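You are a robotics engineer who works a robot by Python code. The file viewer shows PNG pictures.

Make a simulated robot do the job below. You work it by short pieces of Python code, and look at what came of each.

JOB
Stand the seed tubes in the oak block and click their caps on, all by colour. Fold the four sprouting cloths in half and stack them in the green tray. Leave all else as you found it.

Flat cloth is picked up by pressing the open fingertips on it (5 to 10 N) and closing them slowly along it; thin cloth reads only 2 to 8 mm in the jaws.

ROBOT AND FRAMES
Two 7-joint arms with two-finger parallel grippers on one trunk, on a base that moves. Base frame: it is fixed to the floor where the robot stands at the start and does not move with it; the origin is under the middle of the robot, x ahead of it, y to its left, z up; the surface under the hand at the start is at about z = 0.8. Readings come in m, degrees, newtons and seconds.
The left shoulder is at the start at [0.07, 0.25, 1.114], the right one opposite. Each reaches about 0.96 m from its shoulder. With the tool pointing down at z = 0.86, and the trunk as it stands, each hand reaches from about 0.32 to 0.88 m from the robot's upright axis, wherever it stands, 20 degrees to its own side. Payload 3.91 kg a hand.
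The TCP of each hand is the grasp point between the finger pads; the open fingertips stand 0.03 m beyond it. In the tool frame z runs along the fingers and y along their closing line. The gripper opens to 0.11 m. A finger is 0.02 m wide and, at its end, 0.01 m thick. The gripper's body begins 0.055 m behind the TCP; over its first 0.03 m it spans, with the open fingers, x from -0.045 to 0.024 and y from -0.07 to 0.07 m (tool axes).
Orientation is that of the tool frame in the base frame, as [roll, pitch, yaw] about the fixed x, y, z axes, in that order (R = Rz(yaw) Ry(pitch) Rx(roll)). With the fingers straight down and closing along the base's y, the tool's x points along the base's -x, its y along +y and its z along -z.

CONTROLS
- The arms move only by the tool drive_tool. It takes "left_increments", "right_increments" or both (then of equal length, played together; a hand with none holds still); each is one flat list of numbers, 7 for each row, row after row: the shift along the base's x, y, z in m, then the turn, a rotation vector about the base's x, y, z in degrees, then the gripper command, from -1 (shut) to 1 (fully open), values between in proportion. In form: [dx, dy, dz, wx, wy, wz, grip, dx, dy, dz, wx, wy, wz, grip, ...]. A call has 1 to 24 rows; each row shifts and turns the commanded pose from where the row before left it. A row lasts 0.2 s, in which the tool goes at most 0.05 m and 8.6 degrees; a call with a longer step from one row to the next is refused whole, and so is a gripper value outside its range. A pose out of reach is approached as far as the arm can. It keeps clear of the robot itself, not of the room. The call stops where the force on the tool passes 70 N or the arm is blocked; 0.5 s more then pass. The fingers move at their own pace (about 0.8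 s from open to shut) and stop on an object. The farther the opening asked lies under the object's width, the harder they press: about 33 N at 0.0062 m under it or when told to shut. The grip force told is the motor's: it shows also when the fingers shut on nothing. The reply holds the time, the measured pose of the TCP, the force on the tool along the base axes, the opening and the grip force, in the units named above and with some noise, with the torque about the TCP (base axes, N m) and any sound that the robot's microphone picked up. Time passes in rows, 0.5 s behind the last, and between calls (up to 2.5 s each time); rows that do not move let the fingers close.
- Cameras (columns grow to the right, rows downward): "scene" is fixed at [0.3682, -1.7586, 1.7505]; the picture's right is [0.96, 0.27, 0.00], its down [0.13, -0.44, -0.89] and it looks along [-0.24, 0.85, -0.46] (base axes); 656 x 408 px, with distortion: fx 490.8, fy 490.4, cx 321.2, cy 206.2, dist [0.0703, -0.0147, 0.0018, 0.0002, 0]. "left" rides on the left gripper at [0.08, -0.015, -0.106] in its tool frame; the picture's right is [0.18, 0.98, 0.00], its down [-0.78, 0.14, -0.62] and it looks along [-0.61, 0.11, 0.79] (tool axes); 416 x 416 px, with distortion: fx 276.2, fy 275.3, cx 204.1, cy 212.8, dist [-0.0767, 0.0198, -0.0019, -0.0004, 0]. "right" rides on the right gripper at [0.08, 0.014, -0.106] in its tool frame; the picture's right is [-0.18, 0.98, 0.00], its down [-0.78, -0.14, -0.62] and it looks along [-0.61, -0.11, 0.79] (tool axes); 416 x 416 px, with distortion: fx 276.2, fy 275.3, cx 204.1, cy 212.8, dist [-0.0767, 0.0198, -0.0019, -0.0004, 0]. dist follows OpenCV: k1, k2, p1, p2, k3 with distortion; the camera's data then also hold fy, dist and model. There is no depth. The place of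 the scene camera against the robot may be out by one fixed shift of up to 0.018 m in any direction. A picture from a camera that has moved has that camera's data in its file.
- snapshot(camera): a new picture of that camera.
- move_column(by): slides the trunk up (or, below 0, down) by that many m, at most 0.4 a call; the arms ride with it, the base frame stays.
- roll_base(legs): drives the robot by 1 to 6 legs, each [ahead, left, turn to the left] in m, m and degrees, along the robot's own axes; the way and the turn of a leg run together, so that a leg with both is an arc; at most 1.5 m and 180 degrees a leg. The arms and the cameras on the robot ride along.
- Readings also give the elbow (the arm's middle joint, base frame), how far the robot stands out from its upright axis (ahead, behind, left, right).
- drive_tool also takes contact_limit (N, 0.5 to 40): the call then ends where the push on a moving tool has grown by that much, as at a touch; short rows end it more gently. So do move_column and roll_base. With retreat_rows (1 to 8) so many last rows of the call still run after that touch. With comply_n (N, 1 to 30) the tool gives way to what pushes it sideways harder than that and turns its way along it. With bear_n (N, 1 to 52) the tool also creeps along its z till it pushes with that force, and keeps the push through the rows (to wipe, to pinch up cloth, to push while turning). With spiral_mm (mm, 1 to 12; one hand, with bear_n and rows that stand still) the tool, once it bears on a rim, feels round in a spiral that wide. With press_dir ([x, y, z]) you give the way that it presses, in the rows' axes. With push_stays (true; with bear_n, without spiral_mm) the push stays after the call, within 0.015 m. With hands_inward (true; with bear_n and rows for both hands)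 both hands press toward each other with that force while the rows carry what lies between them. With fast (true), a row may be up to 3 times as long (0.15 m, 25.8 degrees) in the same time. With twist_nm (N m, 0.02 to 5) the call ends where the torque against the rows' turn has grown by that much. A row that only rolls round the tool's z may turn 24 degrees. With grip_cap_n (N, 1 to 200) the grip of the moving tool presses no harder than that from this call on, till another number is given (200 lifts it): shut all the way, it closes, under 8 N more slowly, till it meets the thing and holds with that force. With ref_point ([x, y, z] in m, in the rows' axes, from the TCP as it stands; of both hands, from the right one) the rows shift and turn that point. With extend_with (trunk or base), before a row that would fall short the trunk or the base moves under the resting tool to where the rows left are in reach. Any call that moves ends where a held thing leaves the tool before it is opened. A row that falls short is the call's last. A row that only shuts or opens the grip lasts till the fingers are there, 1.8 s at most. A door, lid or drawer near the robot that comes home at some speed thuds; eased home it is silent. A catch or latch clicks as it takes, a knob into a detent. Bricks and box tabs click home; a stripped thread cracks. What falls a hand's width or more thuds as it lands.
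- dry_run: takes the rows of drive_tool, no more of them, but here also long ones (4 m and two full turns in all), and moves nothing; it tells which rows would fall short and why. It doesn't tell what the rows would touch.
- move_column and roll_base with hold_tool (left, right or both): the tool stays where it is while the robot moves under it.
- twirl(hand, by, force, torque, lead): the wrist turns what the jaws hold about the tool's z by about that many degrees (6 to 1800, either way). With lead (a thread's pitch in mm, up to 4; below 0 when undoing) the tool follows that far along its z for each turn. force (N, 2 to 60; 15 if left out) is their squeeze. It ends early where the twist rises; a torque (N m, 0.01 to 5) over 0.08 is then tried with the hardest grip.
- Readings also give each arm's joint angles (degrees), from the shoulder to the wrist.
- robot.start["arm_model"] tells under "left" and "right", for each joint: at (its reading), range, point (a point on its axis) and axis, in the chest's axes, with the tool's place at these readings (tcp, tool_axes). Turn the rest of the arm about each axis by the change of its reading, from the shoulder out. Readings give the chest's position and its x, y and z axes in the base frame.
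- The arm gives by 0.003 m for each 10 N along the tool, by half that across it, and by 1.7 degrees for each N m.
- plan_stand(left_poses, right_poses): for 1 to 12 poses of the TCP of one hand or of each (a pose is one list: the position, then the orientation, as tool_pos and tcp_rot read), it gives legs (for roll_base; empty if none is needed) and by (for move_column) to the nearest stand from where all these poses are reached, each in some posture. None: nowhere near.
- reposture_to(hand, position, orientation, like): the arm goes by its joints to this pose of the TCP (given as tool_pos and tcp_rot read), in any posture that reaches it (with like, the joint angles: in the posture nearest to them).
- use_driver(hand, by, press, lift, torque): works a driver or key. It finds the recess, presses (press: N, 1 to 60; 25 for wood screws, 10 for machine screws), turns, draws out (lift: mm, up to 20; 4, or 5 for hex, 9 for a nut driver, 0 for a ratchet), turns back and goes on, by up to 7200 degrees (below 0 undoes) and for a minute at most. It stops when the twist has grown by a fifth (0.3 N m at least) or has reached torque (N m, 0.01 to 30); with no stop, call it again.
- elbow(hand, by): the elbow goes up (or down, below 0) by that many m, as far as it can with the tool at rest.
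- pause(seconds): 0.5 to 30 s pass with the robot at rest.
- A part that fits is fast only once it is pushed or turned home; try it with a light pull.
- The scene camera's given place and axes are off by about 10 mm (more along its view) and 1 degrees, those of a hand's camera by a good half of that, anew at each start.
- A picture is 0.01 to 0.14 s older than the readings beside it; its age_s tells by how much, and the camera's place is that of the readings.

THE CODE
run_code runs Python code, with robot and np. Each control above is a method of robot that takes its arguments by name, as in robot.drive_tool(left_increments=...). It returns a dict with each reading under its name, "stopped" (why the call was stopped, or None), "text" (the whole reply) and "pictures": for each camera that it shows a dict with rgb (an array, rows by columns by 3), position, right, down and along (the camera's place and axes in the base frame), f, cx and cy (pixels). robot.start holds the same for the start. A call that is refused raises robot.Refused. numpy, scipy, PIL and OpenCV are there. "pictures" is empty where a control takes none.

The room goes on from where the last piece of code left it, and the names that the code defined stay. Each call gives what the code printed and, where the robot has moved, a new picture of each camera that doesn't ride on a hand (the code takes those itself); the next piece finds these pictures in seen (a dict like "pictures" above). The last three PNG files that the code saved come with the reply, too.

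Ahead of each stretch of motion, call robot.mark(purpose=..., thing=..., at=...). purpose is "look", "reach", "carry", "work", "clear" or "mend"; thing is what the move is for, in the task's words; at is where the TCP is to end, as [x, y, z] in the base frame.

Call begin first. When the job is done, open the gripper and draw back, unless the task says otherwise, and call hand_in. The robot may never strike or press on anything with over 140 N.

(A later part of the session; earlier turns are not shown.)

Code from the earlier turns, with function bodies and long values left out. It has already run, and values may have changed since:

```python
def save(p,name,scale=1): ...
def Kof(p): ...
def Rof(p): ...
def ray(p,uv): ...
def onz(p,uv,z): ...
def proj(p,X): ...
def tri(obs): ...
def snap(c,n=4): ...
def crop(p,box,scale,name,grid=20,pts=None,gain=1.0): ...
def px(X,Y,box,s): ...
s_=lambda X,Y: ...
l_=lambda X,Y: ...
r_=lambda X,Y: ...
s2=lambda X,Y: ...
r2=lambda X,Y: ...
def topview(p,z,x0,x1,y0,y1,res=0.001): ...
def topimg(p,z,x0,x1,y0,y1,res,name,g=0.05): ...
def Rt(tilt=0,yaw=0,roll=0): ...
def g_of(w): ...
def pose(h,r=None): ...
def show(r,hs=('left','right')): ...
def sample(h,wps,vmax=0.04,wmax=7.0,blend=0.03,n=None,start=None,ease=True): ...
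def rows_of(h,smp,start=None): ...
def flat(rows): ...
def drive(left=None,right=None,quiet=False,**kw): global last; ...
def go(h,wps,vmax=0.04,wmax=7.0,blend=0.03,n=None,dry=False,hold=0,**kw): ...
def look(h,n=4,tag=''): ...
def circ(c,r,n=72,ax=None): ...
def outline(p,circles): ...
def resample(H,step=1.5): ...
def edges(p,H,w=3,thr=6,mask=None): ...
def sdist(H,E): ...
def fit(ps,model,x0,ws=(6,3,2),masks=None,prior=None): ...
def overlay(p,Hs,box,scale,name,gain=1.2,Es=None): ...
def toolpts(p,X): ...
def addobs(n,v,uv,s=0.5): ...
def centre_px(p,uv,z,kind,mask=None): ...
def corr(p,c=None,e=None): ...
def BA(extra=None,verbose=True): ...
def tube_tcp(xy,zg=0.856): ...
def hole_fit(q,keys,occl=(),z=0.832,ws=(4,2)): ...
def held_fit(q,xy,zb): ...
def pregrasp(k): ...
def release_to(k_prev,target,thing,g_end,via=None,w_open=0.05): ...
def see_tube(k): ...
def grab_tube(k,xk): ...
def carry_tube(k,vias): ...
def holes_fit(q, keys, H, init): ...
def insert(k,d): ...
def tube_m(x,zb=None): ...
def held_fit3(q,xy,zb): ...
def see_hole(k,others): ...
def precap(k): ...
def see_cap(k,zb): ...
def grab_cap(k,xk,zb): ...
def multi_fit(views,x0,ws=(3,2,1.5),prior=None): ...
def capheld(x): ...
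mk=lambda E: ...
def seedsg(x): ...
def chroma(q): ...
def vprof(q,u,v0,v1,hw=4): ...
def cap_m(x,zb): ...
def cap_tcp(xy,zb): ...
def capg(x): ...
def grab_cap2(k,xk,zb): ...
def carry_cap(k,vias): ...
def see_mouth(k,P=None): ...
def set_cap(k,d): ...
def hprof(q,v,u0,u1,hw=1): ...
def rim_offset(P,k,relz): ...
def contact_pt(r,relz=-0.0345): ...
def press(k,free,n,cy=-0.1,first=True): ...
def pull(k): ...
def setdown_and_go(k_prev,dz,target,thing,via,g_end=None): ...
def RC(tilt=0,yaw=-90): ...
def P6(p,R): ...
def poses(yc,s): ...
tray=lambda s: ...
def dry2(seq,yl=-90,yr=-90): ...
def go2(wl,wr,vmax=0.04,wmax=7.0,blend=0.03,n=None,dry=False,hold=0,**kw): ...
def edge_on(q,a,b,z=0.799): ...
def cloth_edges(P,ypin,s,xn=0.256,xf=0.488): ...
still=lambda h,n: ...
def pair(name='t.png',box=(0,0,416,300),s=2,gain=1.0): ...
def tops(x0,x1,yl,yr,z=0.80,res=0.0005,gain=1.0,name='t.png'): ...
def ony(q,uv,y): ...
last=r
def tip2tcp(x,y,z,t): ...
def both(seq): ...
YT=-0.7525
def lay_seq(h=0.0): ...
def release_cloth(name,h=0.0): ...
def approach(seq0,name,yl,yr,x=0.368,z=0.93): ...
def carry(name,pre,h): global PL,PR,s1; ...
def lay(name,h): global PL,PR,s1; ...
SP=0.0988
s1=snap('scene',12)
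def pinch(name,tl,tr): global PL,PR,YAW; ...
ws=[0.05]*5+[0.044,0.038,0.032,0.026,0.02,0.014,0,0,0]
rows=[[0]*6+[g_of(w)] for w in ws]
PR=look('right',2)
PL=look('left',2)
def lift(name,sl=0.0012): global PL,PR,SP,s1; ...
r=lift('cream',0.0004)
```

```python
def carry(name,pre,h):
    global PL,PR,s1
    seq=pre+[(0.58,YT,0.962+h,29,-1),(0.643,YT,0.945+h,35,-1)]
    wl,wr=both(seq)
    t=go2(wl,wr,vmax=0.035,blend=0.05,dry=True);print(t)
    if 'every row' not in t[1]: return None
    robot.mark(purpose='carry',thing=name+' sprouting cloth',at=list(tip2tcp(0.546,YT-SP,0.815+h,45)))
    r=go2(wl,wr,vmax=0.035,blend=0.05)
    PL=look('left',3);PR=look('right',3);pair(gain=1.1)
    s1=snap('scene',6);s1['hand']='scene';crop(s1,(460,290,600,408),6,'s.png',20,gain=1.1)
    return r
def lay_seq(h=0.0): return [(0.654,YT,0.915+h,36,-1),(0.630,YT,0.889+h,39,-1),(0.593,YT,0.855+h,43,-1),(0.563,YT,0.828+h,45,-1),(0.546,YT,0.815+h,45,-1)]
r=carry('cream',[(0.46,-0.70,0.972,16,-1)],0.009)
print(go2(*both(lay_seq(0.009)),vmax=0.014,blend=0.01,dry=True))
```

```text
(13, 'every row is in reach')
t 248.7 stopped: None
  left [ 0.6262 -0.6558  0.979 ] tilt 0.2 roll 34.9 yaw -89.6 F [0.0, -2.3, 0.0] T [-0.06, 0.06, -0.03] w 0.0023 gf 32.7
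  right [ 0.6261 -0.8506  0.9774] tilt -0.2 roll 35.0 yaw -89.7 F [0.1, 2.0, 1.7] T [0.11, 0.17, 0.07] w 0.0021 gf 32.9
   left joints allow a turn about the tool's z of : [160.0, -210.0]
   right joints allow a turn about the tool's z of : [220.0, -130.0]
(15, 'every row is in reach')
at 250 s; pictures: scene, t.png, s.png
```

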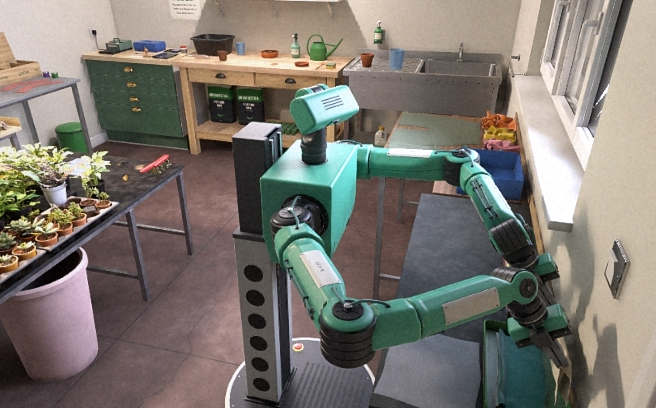

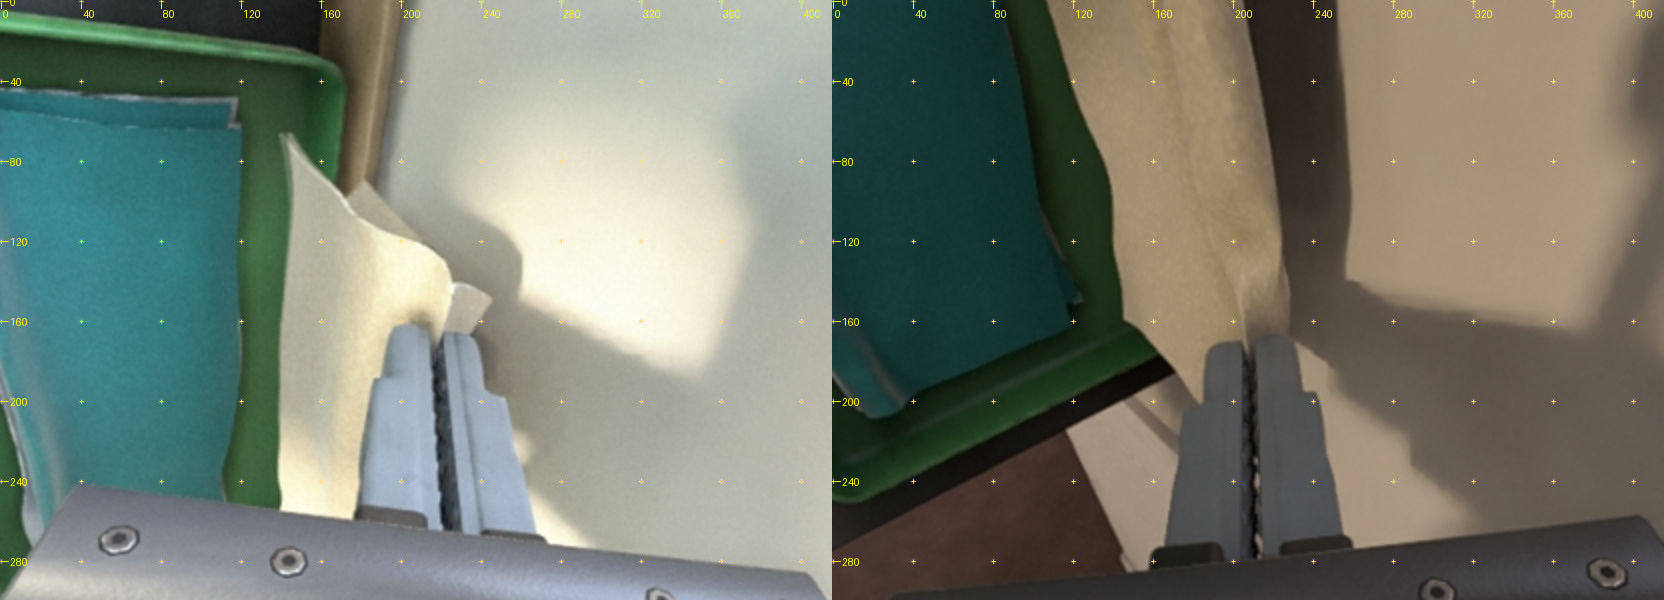

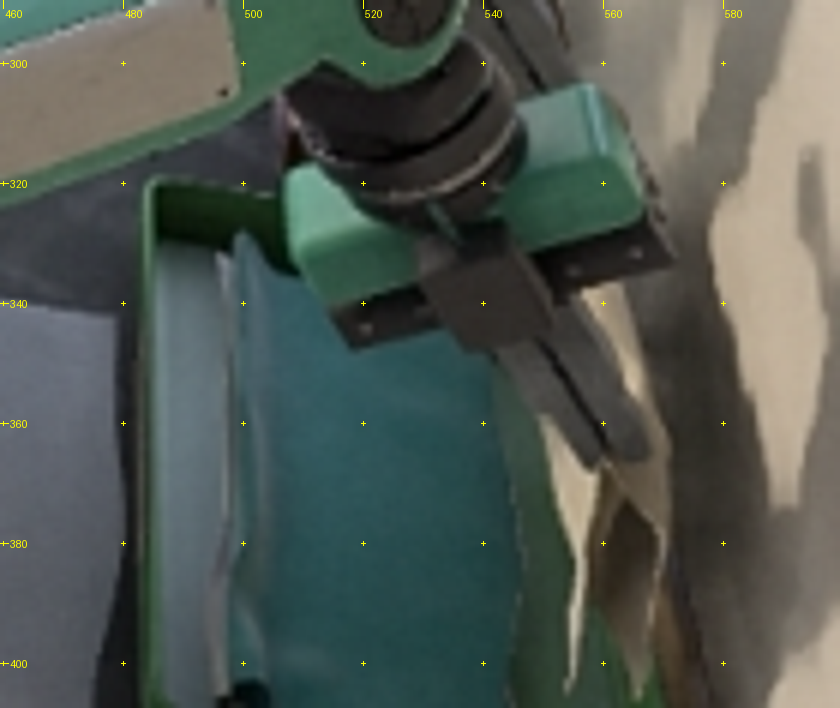

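```python
ql=corr(PL);s1['hand']='scene';qs=corr(s1)
for y in (-0.625,-0.635,-0.645): print(y,'near',ony(ql,(143,66),y),'far',ony(ql,(181,90),y))
print('right near',ony(qs,(554,404.5),-0.88),'far',ony(qs,(565.5,406),-0.88))
PL=look('left',6);crop(PL,(110,30,270,190),6,'l.png',20,gain=0.8)
```

```text
-0.625 near [ 0.6531 -0.625   0.8362] far [ 0.6528 -0.625   0.8951]
-0.635 near [ 0.6743 -0.635   0.7917] far [ 0.6739 -0.635   0.8627]
-0.645 near [ 0.6955 -0.645   0.7472] far [ 0.695  -0.645   0.8302]
right near [ 0.6393 -0.88    0.8589] far [ 0.661  -0.88    0.8622]
at 250 s; pictures: l.png
```

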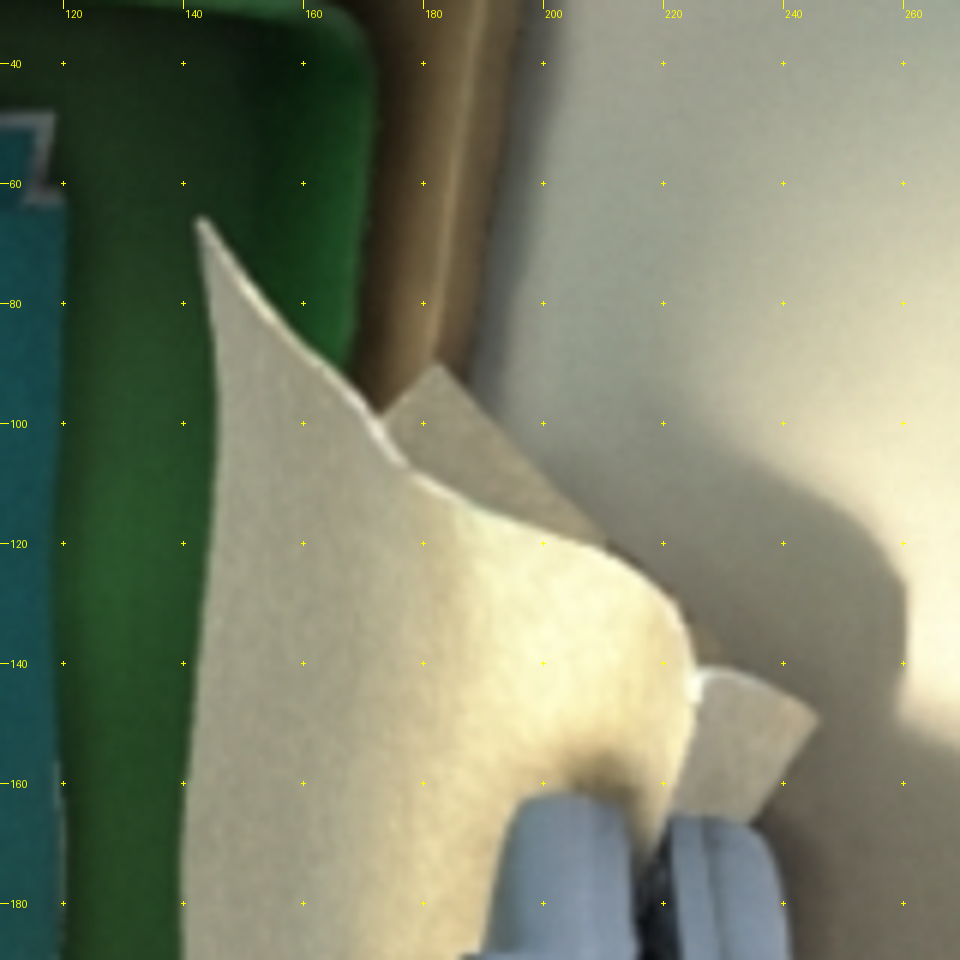

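```python
def lay_seq(h=0.0,x0=0.645): return [(x0,YT,0.915+h,36,-1),(0.625,YT,0.889+h,39,-1),(0.591,YT,0.856+h,43,-1),(0.562,YT,0.829+h,45,-1),(0.546,YT,0.816+h,45,-1)]
SP=0.0968
r=lay('cream',0.009)
```

```text
t 253.8 stopped: None
  left [ 0.5238 -0.6555  0.8466] tilt -0.3 roll 45.1 yaw -90.4 F [0.0, -1.0, 0.2] T [0.0, 0.07, 0.03] w 0.0023 gf 33.3
  right [ 0.5249 -0.8487  0.8467] tilt -0.1 roll 45.2 yaw -90.1 F [0.1, 0.7, 1.8] T [0.04, 0.19, 0.01] w 0.0021 gf 33.4
   left joints allow a turn about the tool's z of : [160.0, -210.0]
   right joints allow a turn about the tool's z of : [200.0, -180.0]
at 254 s; pictures: scene, t.png, s.png
```

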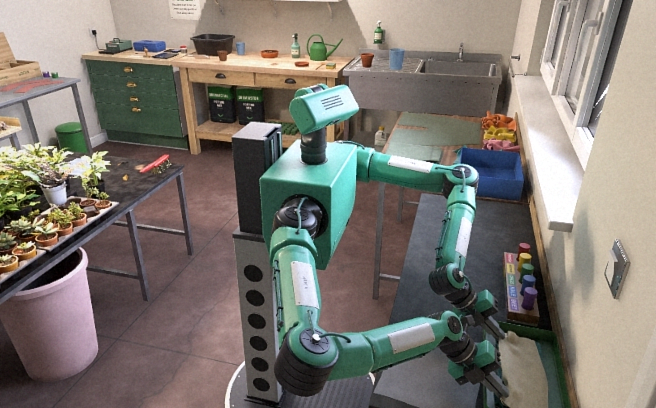

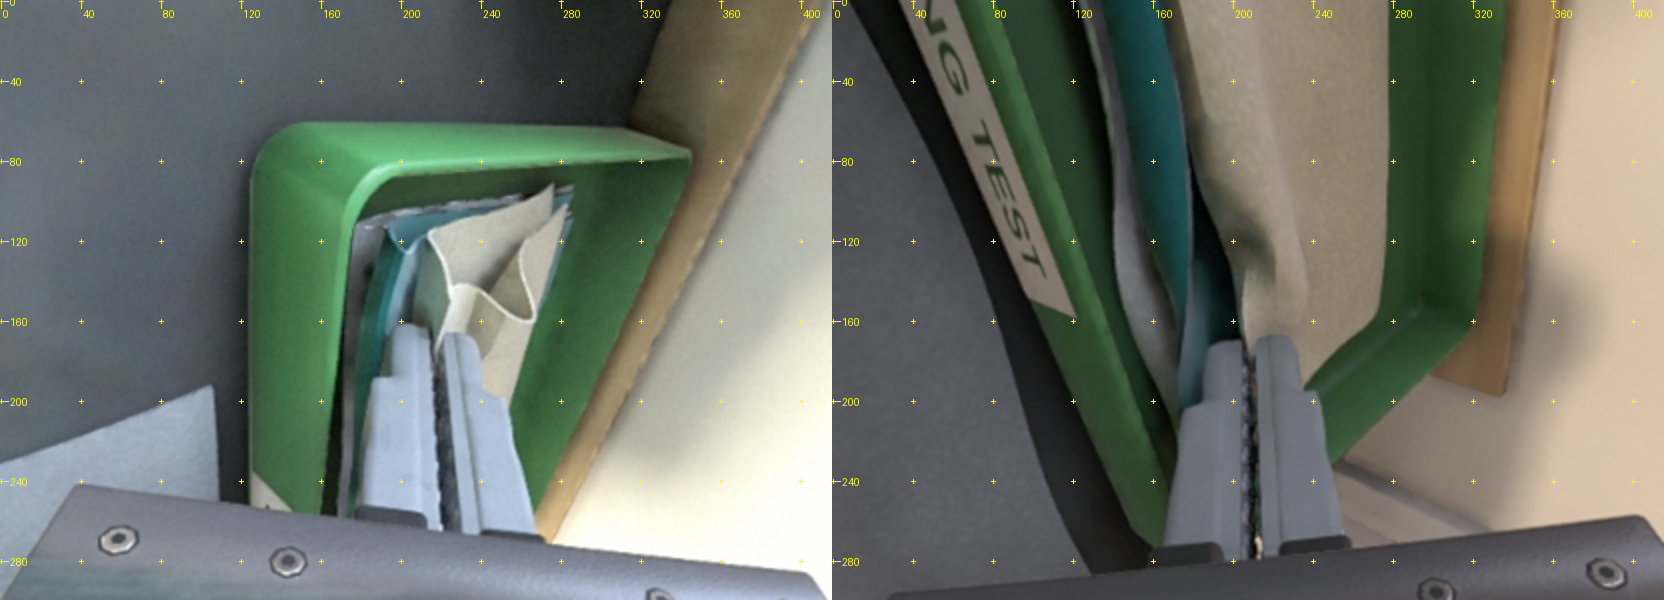

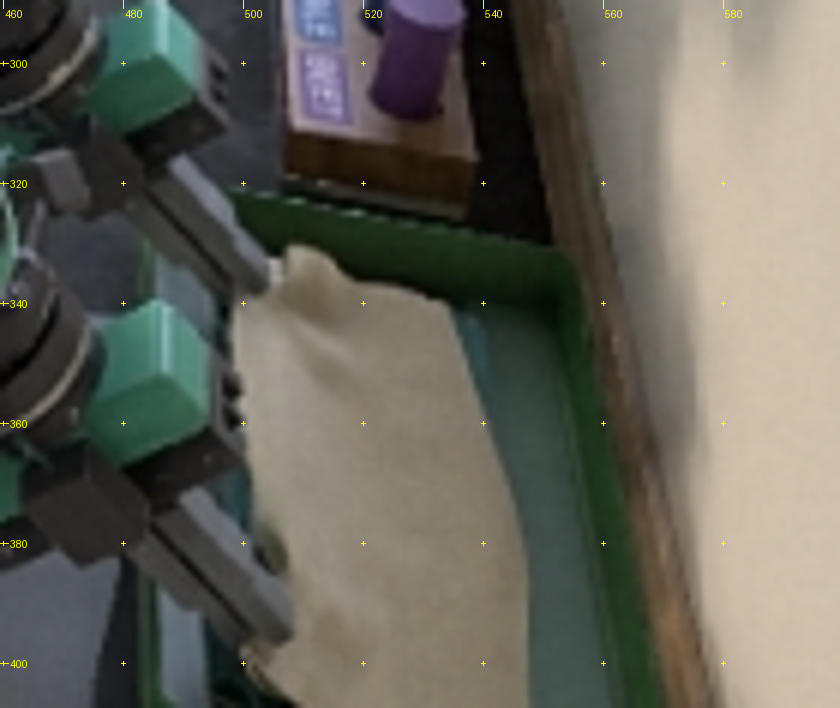

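```python
def release_cloth(name,h=0.0):
    robot.mark(purpose='clear',thing=name+' sprouting cloth',at=list(tip2tcp(0.525,YT-SP,0.868+h,42)))
    g=g_of(0.017)
    drive(left=[[0]*6+[g]],right=[[0]*6+[g]],quiet=True);print(last['left_force'],last['right_force'],last['left_width'],last['right_width'])
    return [(0.522,YT,0.862+h,43,g)]
s0=release_cloth('cream',0.009)
r=approach(s0+[(0.47,YT-0.01,0.915,25,g_of(0.03))],'grey',-0.69,-0.889,x=0.371)
PL=look('left',3);PR=look('right',3);pair(gain=1.2)
s1=snap('scene',8);s1['hand']='scene';crop(s1,(460,300,580,408),8,'s.png',20,gain=1.3)
print(cloth_edges(PL,-0.69,1,xn=0.259,xf=0.486));print(cloth_edges(PR,-0.889,-1,xn=0.252,xf=0.48))
tops(0.22,0.56,(-0.80,-0.62),(-0.98,-0.8),res=0.0005,gain=1.2,name='t2.png')
```

```text
[-0.2, -0.4, 0.3] [0.5, -0.2, 1.9] 0.0174 0.0172
(9, 'every row is in reach')
t 257.3 stopped: None
  left [ 0.3703 -0.6913  0.9302] tilt -0.1 roll -0.0 yaw -90.0 F [-0.1, -0.1, 0.2] T [0.02, 0.0, 0.0] w 0.0507 gf 0.1
  right [ 0.3715 -0.889   0.9308] tilt 0.3 roll 0.0 yaw -90.0 F [0.0, -0.3, 0.4] T [0.05, 0.0, 0.01] w 0.0502 gf 0.0
   left joints allow a turn about the tool's z of : [170.0, -170.0]
   right joints allow a turn about the tool's z of : [210.0, -120.0]
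  y -0.710 near 0.2667 far 0.4914 mid 0.3791 width 0.2248
  y -0.690 near 0.2654 far 0.4919 mid 0.3787 width 0.2265
  y -0.678 near 0.2636 far 0.4917 mid 0.3777 width 0.2281
  end -0.6611259259259259
(np.float64(0.3784658660771112), np.float64(-0.6611259259259259))
  y -0.869 near 0.2569 far 0.4844 mid 0.3707 width 0.2275
  y -0.889 near 0.2536 far 0.4832 mid 0.3684 width 0.2296
  y -0.901 near 0.2521 far 0.4832 mid 0.3676 width 0.2311
  end -0.9193851851851852
(np.float64(0.36889295883160816), np.float64(-0.9193851851851852))
at 257 s; pictures: scene, t.png, s.png, t2.png
```

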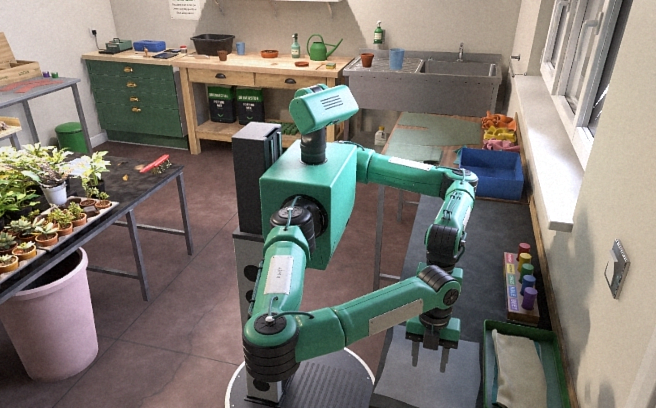

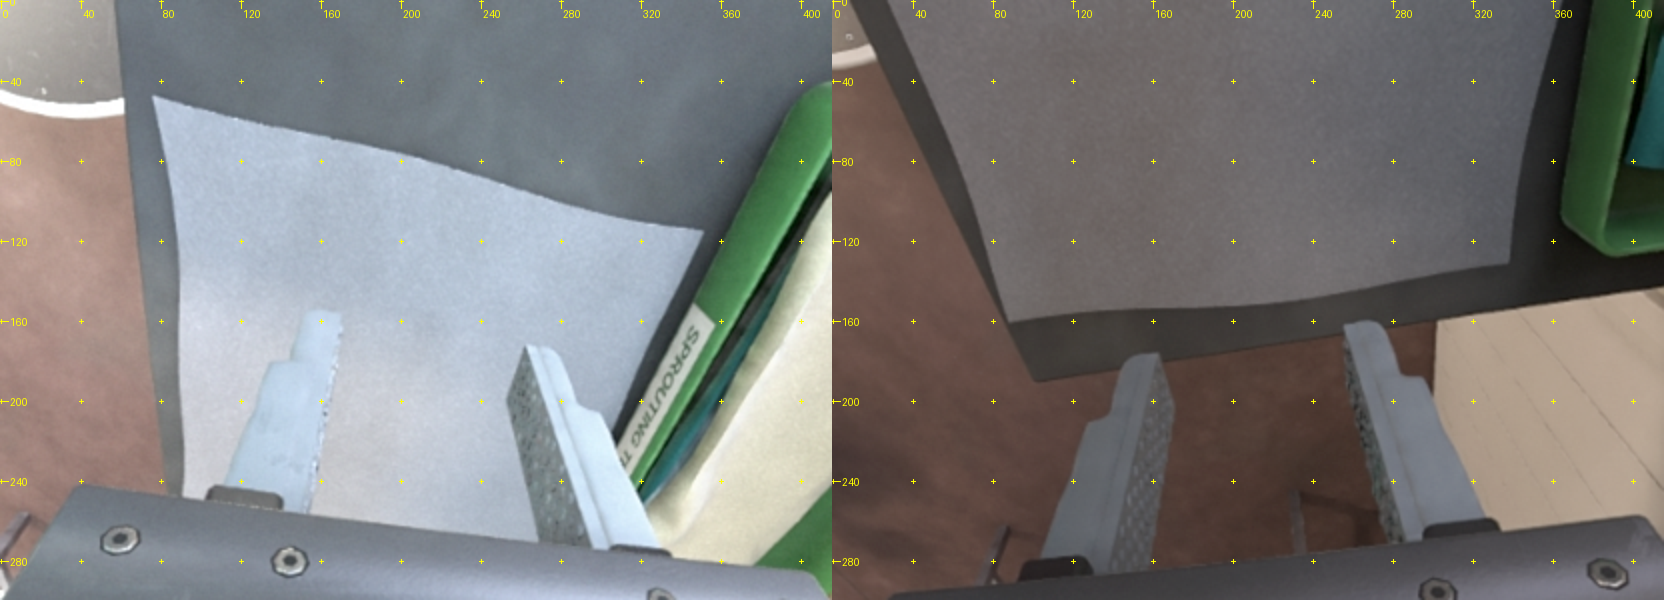

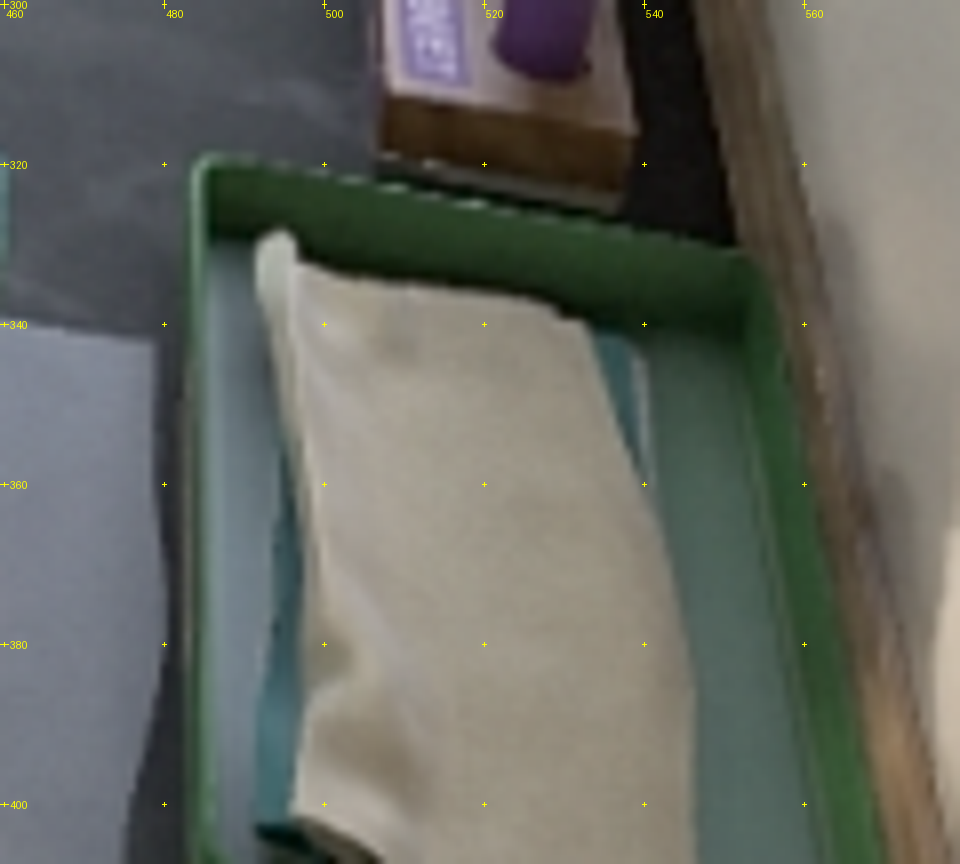

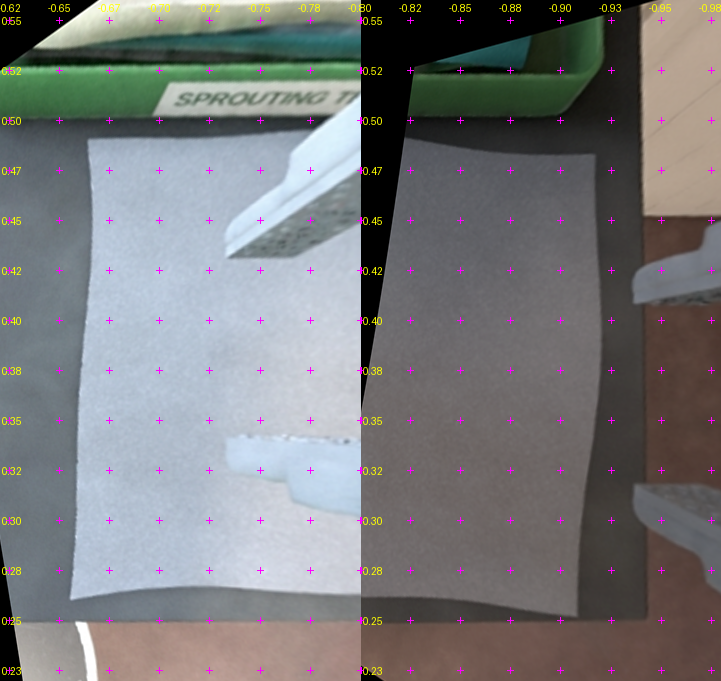

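```python
def pinch(name,tl,tr,F=8):
    global PL,PR,YAW
    tl=np.r_[tl,0.8335];tr=np.r_[tr,0.8335];d_=tl-tr;YAW=-90-np.degrees(np.arctan2(d_[0],d_[1]));Rr=RC(-0.1,YAW)
    robot.mark(purpose='reach',thing=name+' sprouting cloth',at=list(tr-[0,0,0.003]))
    r=go2([(tl+[0,0,0.03],Rr),(tl,Rr)],[(tr+[0,0,0.03],Rr),(tr,Rr)],vmax=0.025)
    if r['stopped']: return r
    robot.mark(purpose='work',thing=name+' sprouting cloth',at=list(tr-[0,0,0.003]))
    ws=[0.05]*5+[0.044,0.038,0.032,0.026,0.02,0.014,0.007,0,0]
    rows=[[0]*6+[g_of(w)] for w in ws]
    r=drive(left=rows,right=rows,bear_n=F)
    PL=look('left',2);PR=look('right',2)
    return r
r=pinch('grey',(0.3785,-0.6925),(0.369,-0.8885))
pair('p.png',gain=1.1)
tops(0.22,0.51,(-0.79,-0.63),(-0.96,-0.80),res=0.0005,gain=1.1)
```

```text
t 259.0 stopped: None
  left [ 0.3782 -0.6917  0.8328] tilt -0.1 roll -0.1 yaw -92.5 F [-0.1, -0.1, 0.3] T [0.02, -0.01, 0.0] w 0.0507 gf 0.1
  right [ 0.3684 -0.888   0.8332] tilt -0.0 roll 0.1 yaw -92.7 F [0.0, 0.3, -0.4] T [-0.02, 0.0, 0.01] w 0.0502 gf 0.1
   left joints allow a turn about the tool's z of : [170.0, -180.0]
   right joints allow a turn about the tool's z of : [210.0, -130.0]
t 266.4 stopped: None
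  left [ 0.3779 -0.6923  0.8304] tilt 0.2 roll -0.2 yaw -92.4 F [-0.7, -0.2, 9.5] T [0.12, 0.02, -0.01] w 0.0021 gf 32.8
  right [ 0.3687 -0.8879  0.8302] tilt -0.3 roll 0.1 yaw -92.6 F [0.0, 1.2, 6.7] T [0.01, 0.08, 0.07] w 0.0023 gf 32.9
   left_mean force : [-1.03, -0.21, 7.6]
   right_mean force : [-0.4, 0.44, 7.55]
   left joints allow a turn about the tool's z of : [170.0, -180.0]
   right joints allow a turn about the tool's z of : [210.0, -130.0]
at 266 s; pictures: scene, p.png, t.png
```

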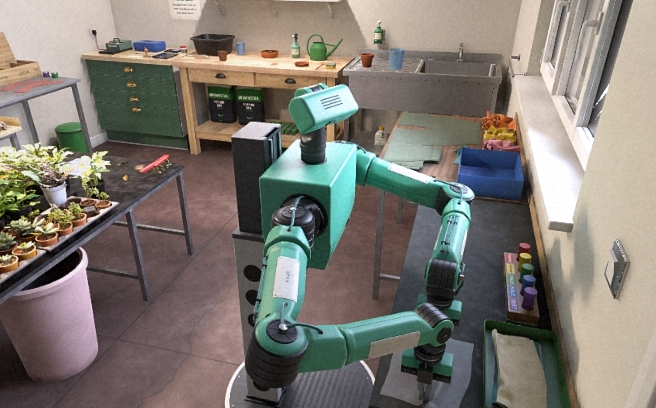

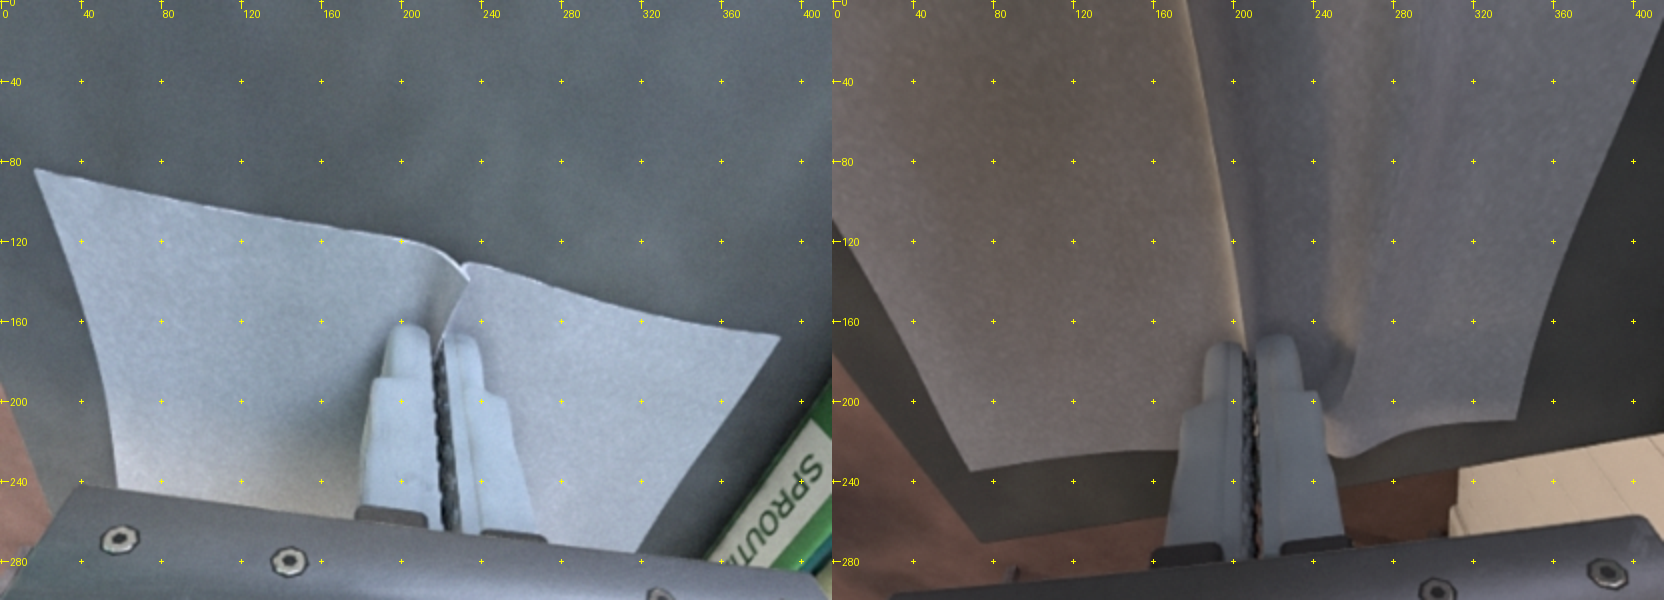

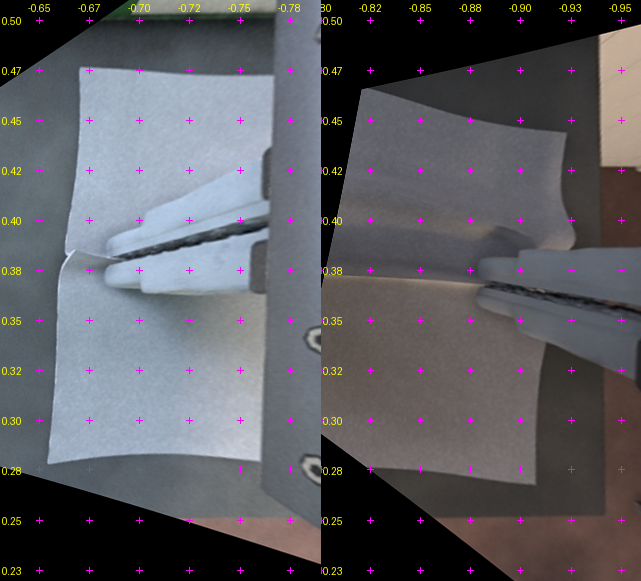

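```python
r=lift('grey',0.0006);print(SP);pair('p.png',gain=1.1)
if r['left_width']>0.0015 and r['right_width']>0.0015:
    r=carry('grey',[(0.46,-0.772,0.978,14,-1)],0.014)
    print(go2(*both(lay_seq(0.014,0.652)),vmax=0.014,blend=0.01,dry=True))
```

```text
t 268.9 stopped: None
  left [ 0.3789 -0.6934  0.9816] tilt -0.3 roll 0.0 yaw -92.9 F [-0.1, -0.5, 0.3] T [0.01, 0.01, -0.01] w 0.0021 gf 33.2
  right [ 0.3687 -0.8873  0.9819] tilt 0.2 roll -0.2 yaw -92.4 F [0.3, 0.4, 0.1] T [0.01, 0.05, 0.02] w 0.0023 gf 33.1
   left joints allow a turn about the tool's z of : [170.0, -170.0]
   right joints allow a turn about the tool's z of : [210.0, -130.0]
0.09690812019439449
(10, 'every row is in reach')
t 272.6 stopped: None
  left [ 0.6252 -0.6554  0.9833] tilt -0.2 roll 35.1 yaw -90.1 F [-0.3, -0.8, 0.1] T [-0.02, 0.03, 0.0] w 0.0021 gf 32.6
  right [ 0.6259 -0.8501  0.983 ] tilt -0.6 roll 34.9 yaw -90.6 F [0.2, 0.2, 1.4] T [0.09, 0.16, 0.06] w 0.0023 gf 32.5
   left joints allow a turn about the tool's z of : [160.0, -210.0]
   right joints allow a turn about the tool's z of : [220.0, -130.0]
(15, 'every row is in reach')
at 274 s; pictures: scene, p.png, t.png, s.png
```

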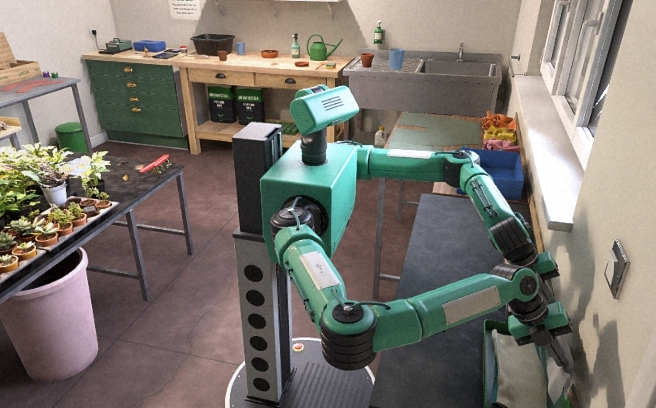

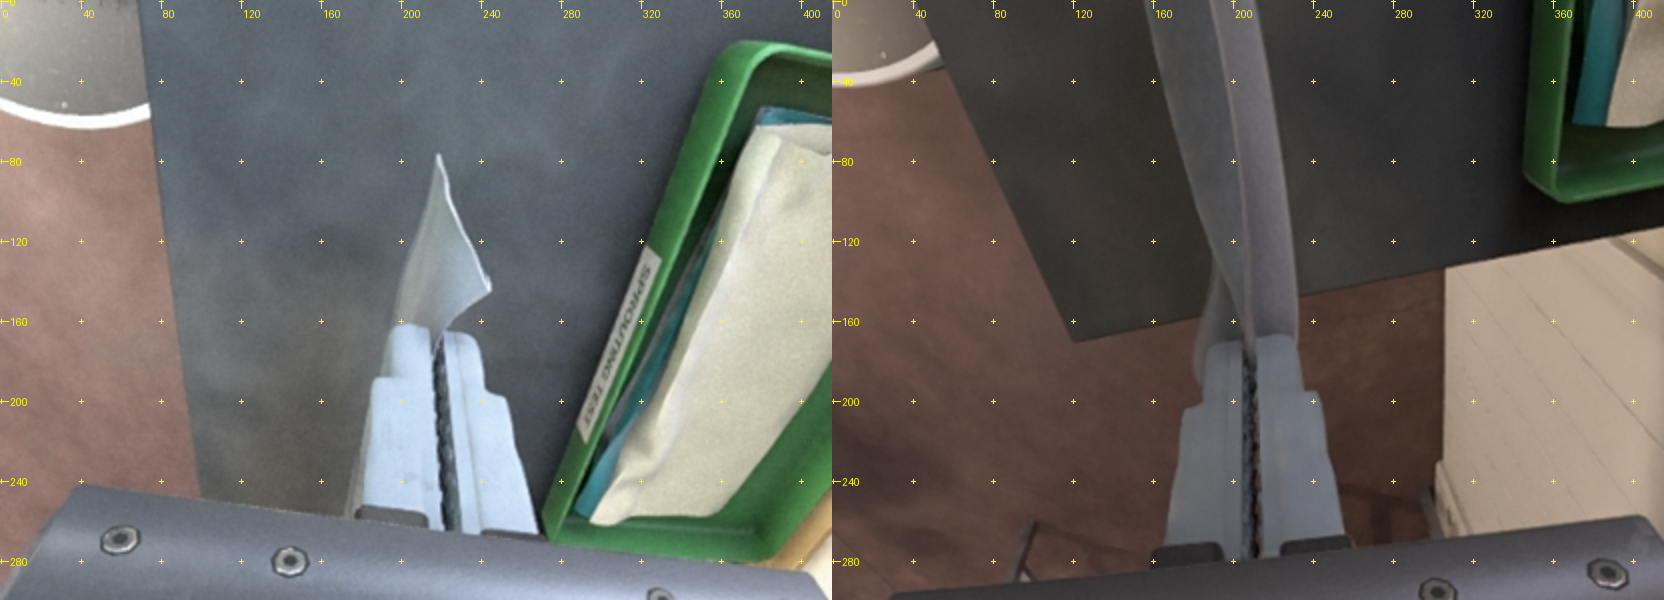

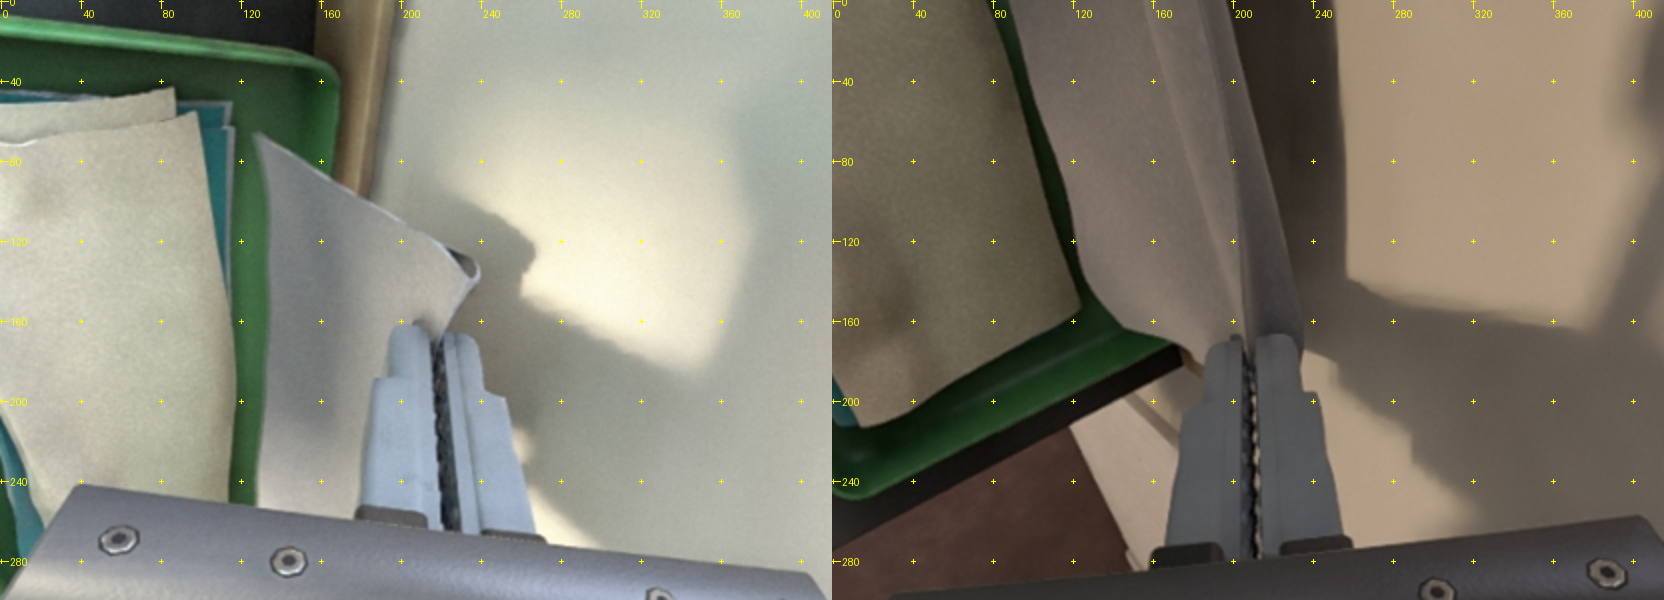

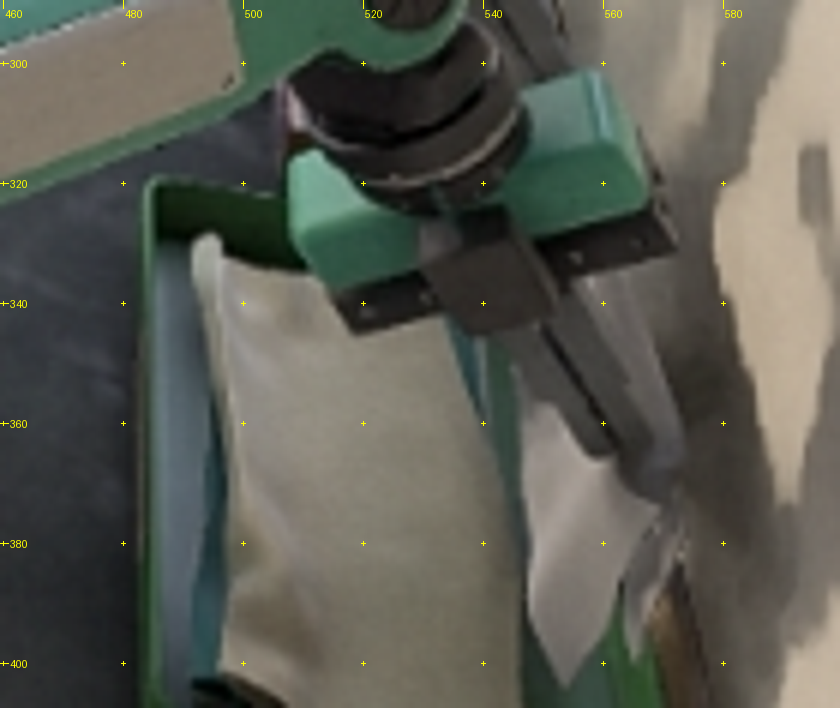

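```python
def lay_seq(h=0.0): return [(0.653,YT,0.913+h,36,-1),(0.630,YT,0.887+h,39,-1),(0.594,YT,0.855+h,43,-1),(0.564,YT,0.829+h,45,-1),(0.547,YT,0.817+h,45,-1)]
SP=0.0973
r=lay('grey',0.016)
```

```text
t 277.0 stopped: None
  left [ 0.526  -0.6545  0.854 ] tilt 0.6 roll 44.8 yaw -89.8 F [0.1, -0.7, 0.2] T [0.0, 0.08, 0.02] w 0.0021 gf 32.9
  right [ 0.526  -0.8492  0.8536] tilt 0.1 roll 45.2 yaw -89.8 F [0.4, 0.0, 1.7] T [0.07, 0.21, 0.06] w 0.0023 gf 33.1
   left joints allow a turn about the tool's z of : [180.0, -210.0]
   right joints allow a turn about the tool's z of : [260.0, -170.0]
at 282 s; pictures: scene, t.png, s.png
```

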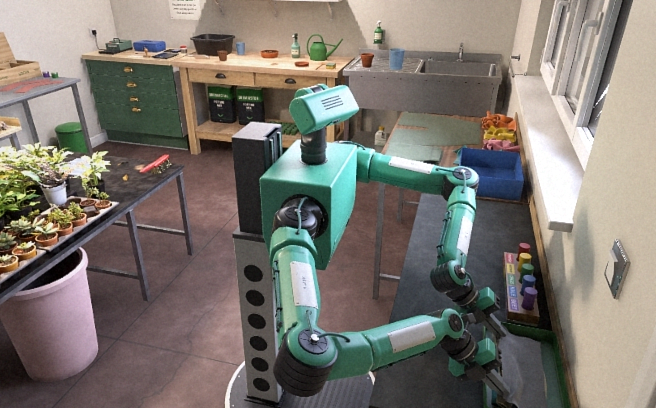

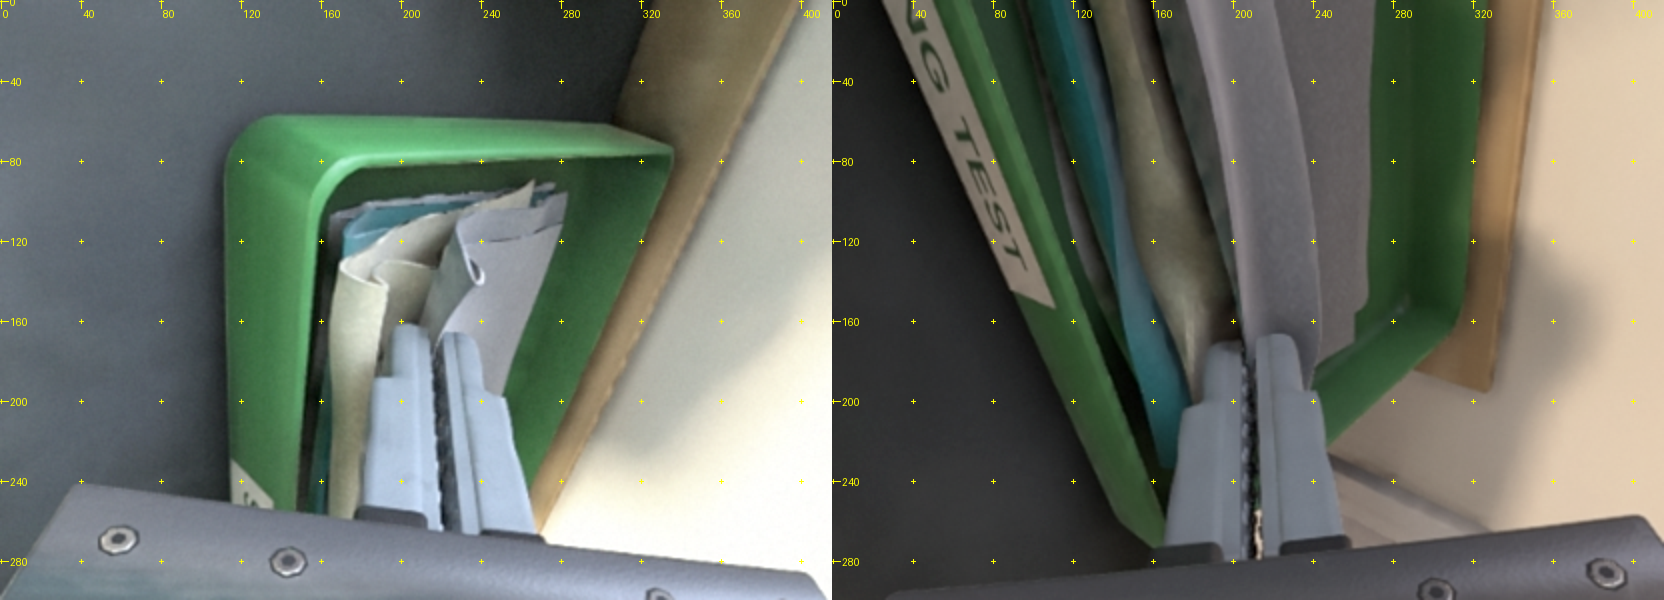

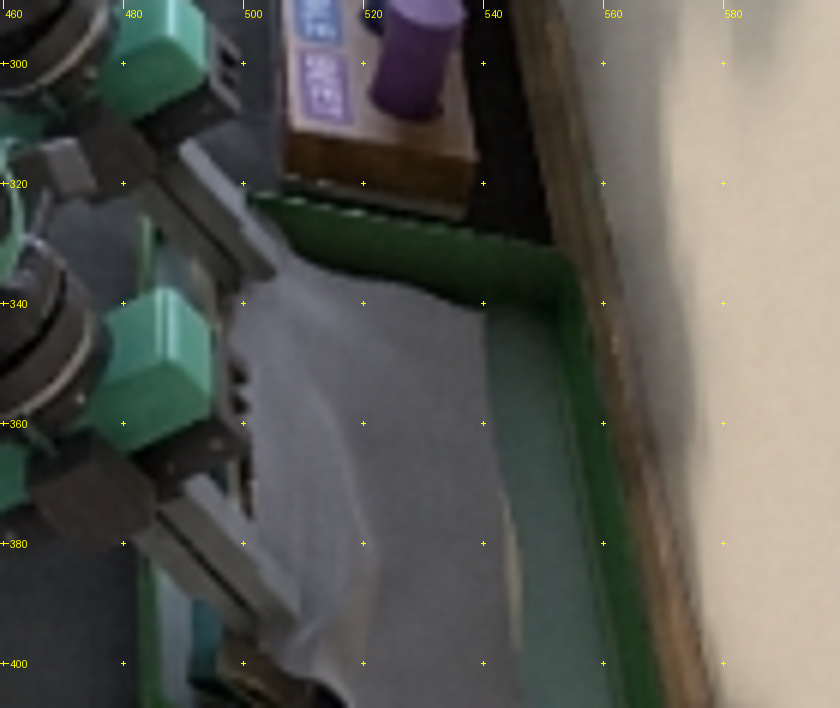

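```python
s0=release_cloth('grey',0.016)
wl,wr=both(s0+[(0.48,YT+0.01,0.94,33,g_of(0.06)),(0.46,YT+0.02,1.0,25,1.0)])
print(go2(wl,wr,dry=True,blend=0.025))
robot.mark(purpose='clear',thing='grey sprouting cloth',at=list(wr[-1][0]))
r=go2(wl,wr,vmax=0.03,blend=0.025)
PL=look('left',4);PR=look('right',4);pair(gain=1.3)
s1=snap('scene',10);s1['hand']='scene';crop(s1,(460,230,580,408),6,'s.png',20,gain=1.3)
tops(0.47,0.72,(-0.95,-0.55),(-0.98,-0.70),z=0.818,res=0.0005,gain=1.4,name='t2.png')
```

```text
[-0.1, -0.4, 0.3] [0.3, -0.4, 1.8] 0.0172 0.0174
(7, 'every row is in reach')
t 285.3 stopped: None
  left [ 0.4468 -0.6354  1.0272] tilt -0.1 roll 25.3 yaw -90.2 F [-0.1, 0.0, 0.0] T [0.0, -0.01, 0.01] w 0.11 gf 0.0
  right [ 0.4472 -0.8298  1.0274] tilt 0.3 roll 25.2 yaw -89.8 F [0.2, -0.4, 1.1] T [0.07, 0.08, 0.02] w 0.1097 gf 0.1
   left joints allow a turn about the tool's z of : [170.0, -170.0]
   right joints allow a turn about the tool's z of : [200.0, -140.0]
at 285 s; pictures: scene, t.png, s.png, t2.png
```

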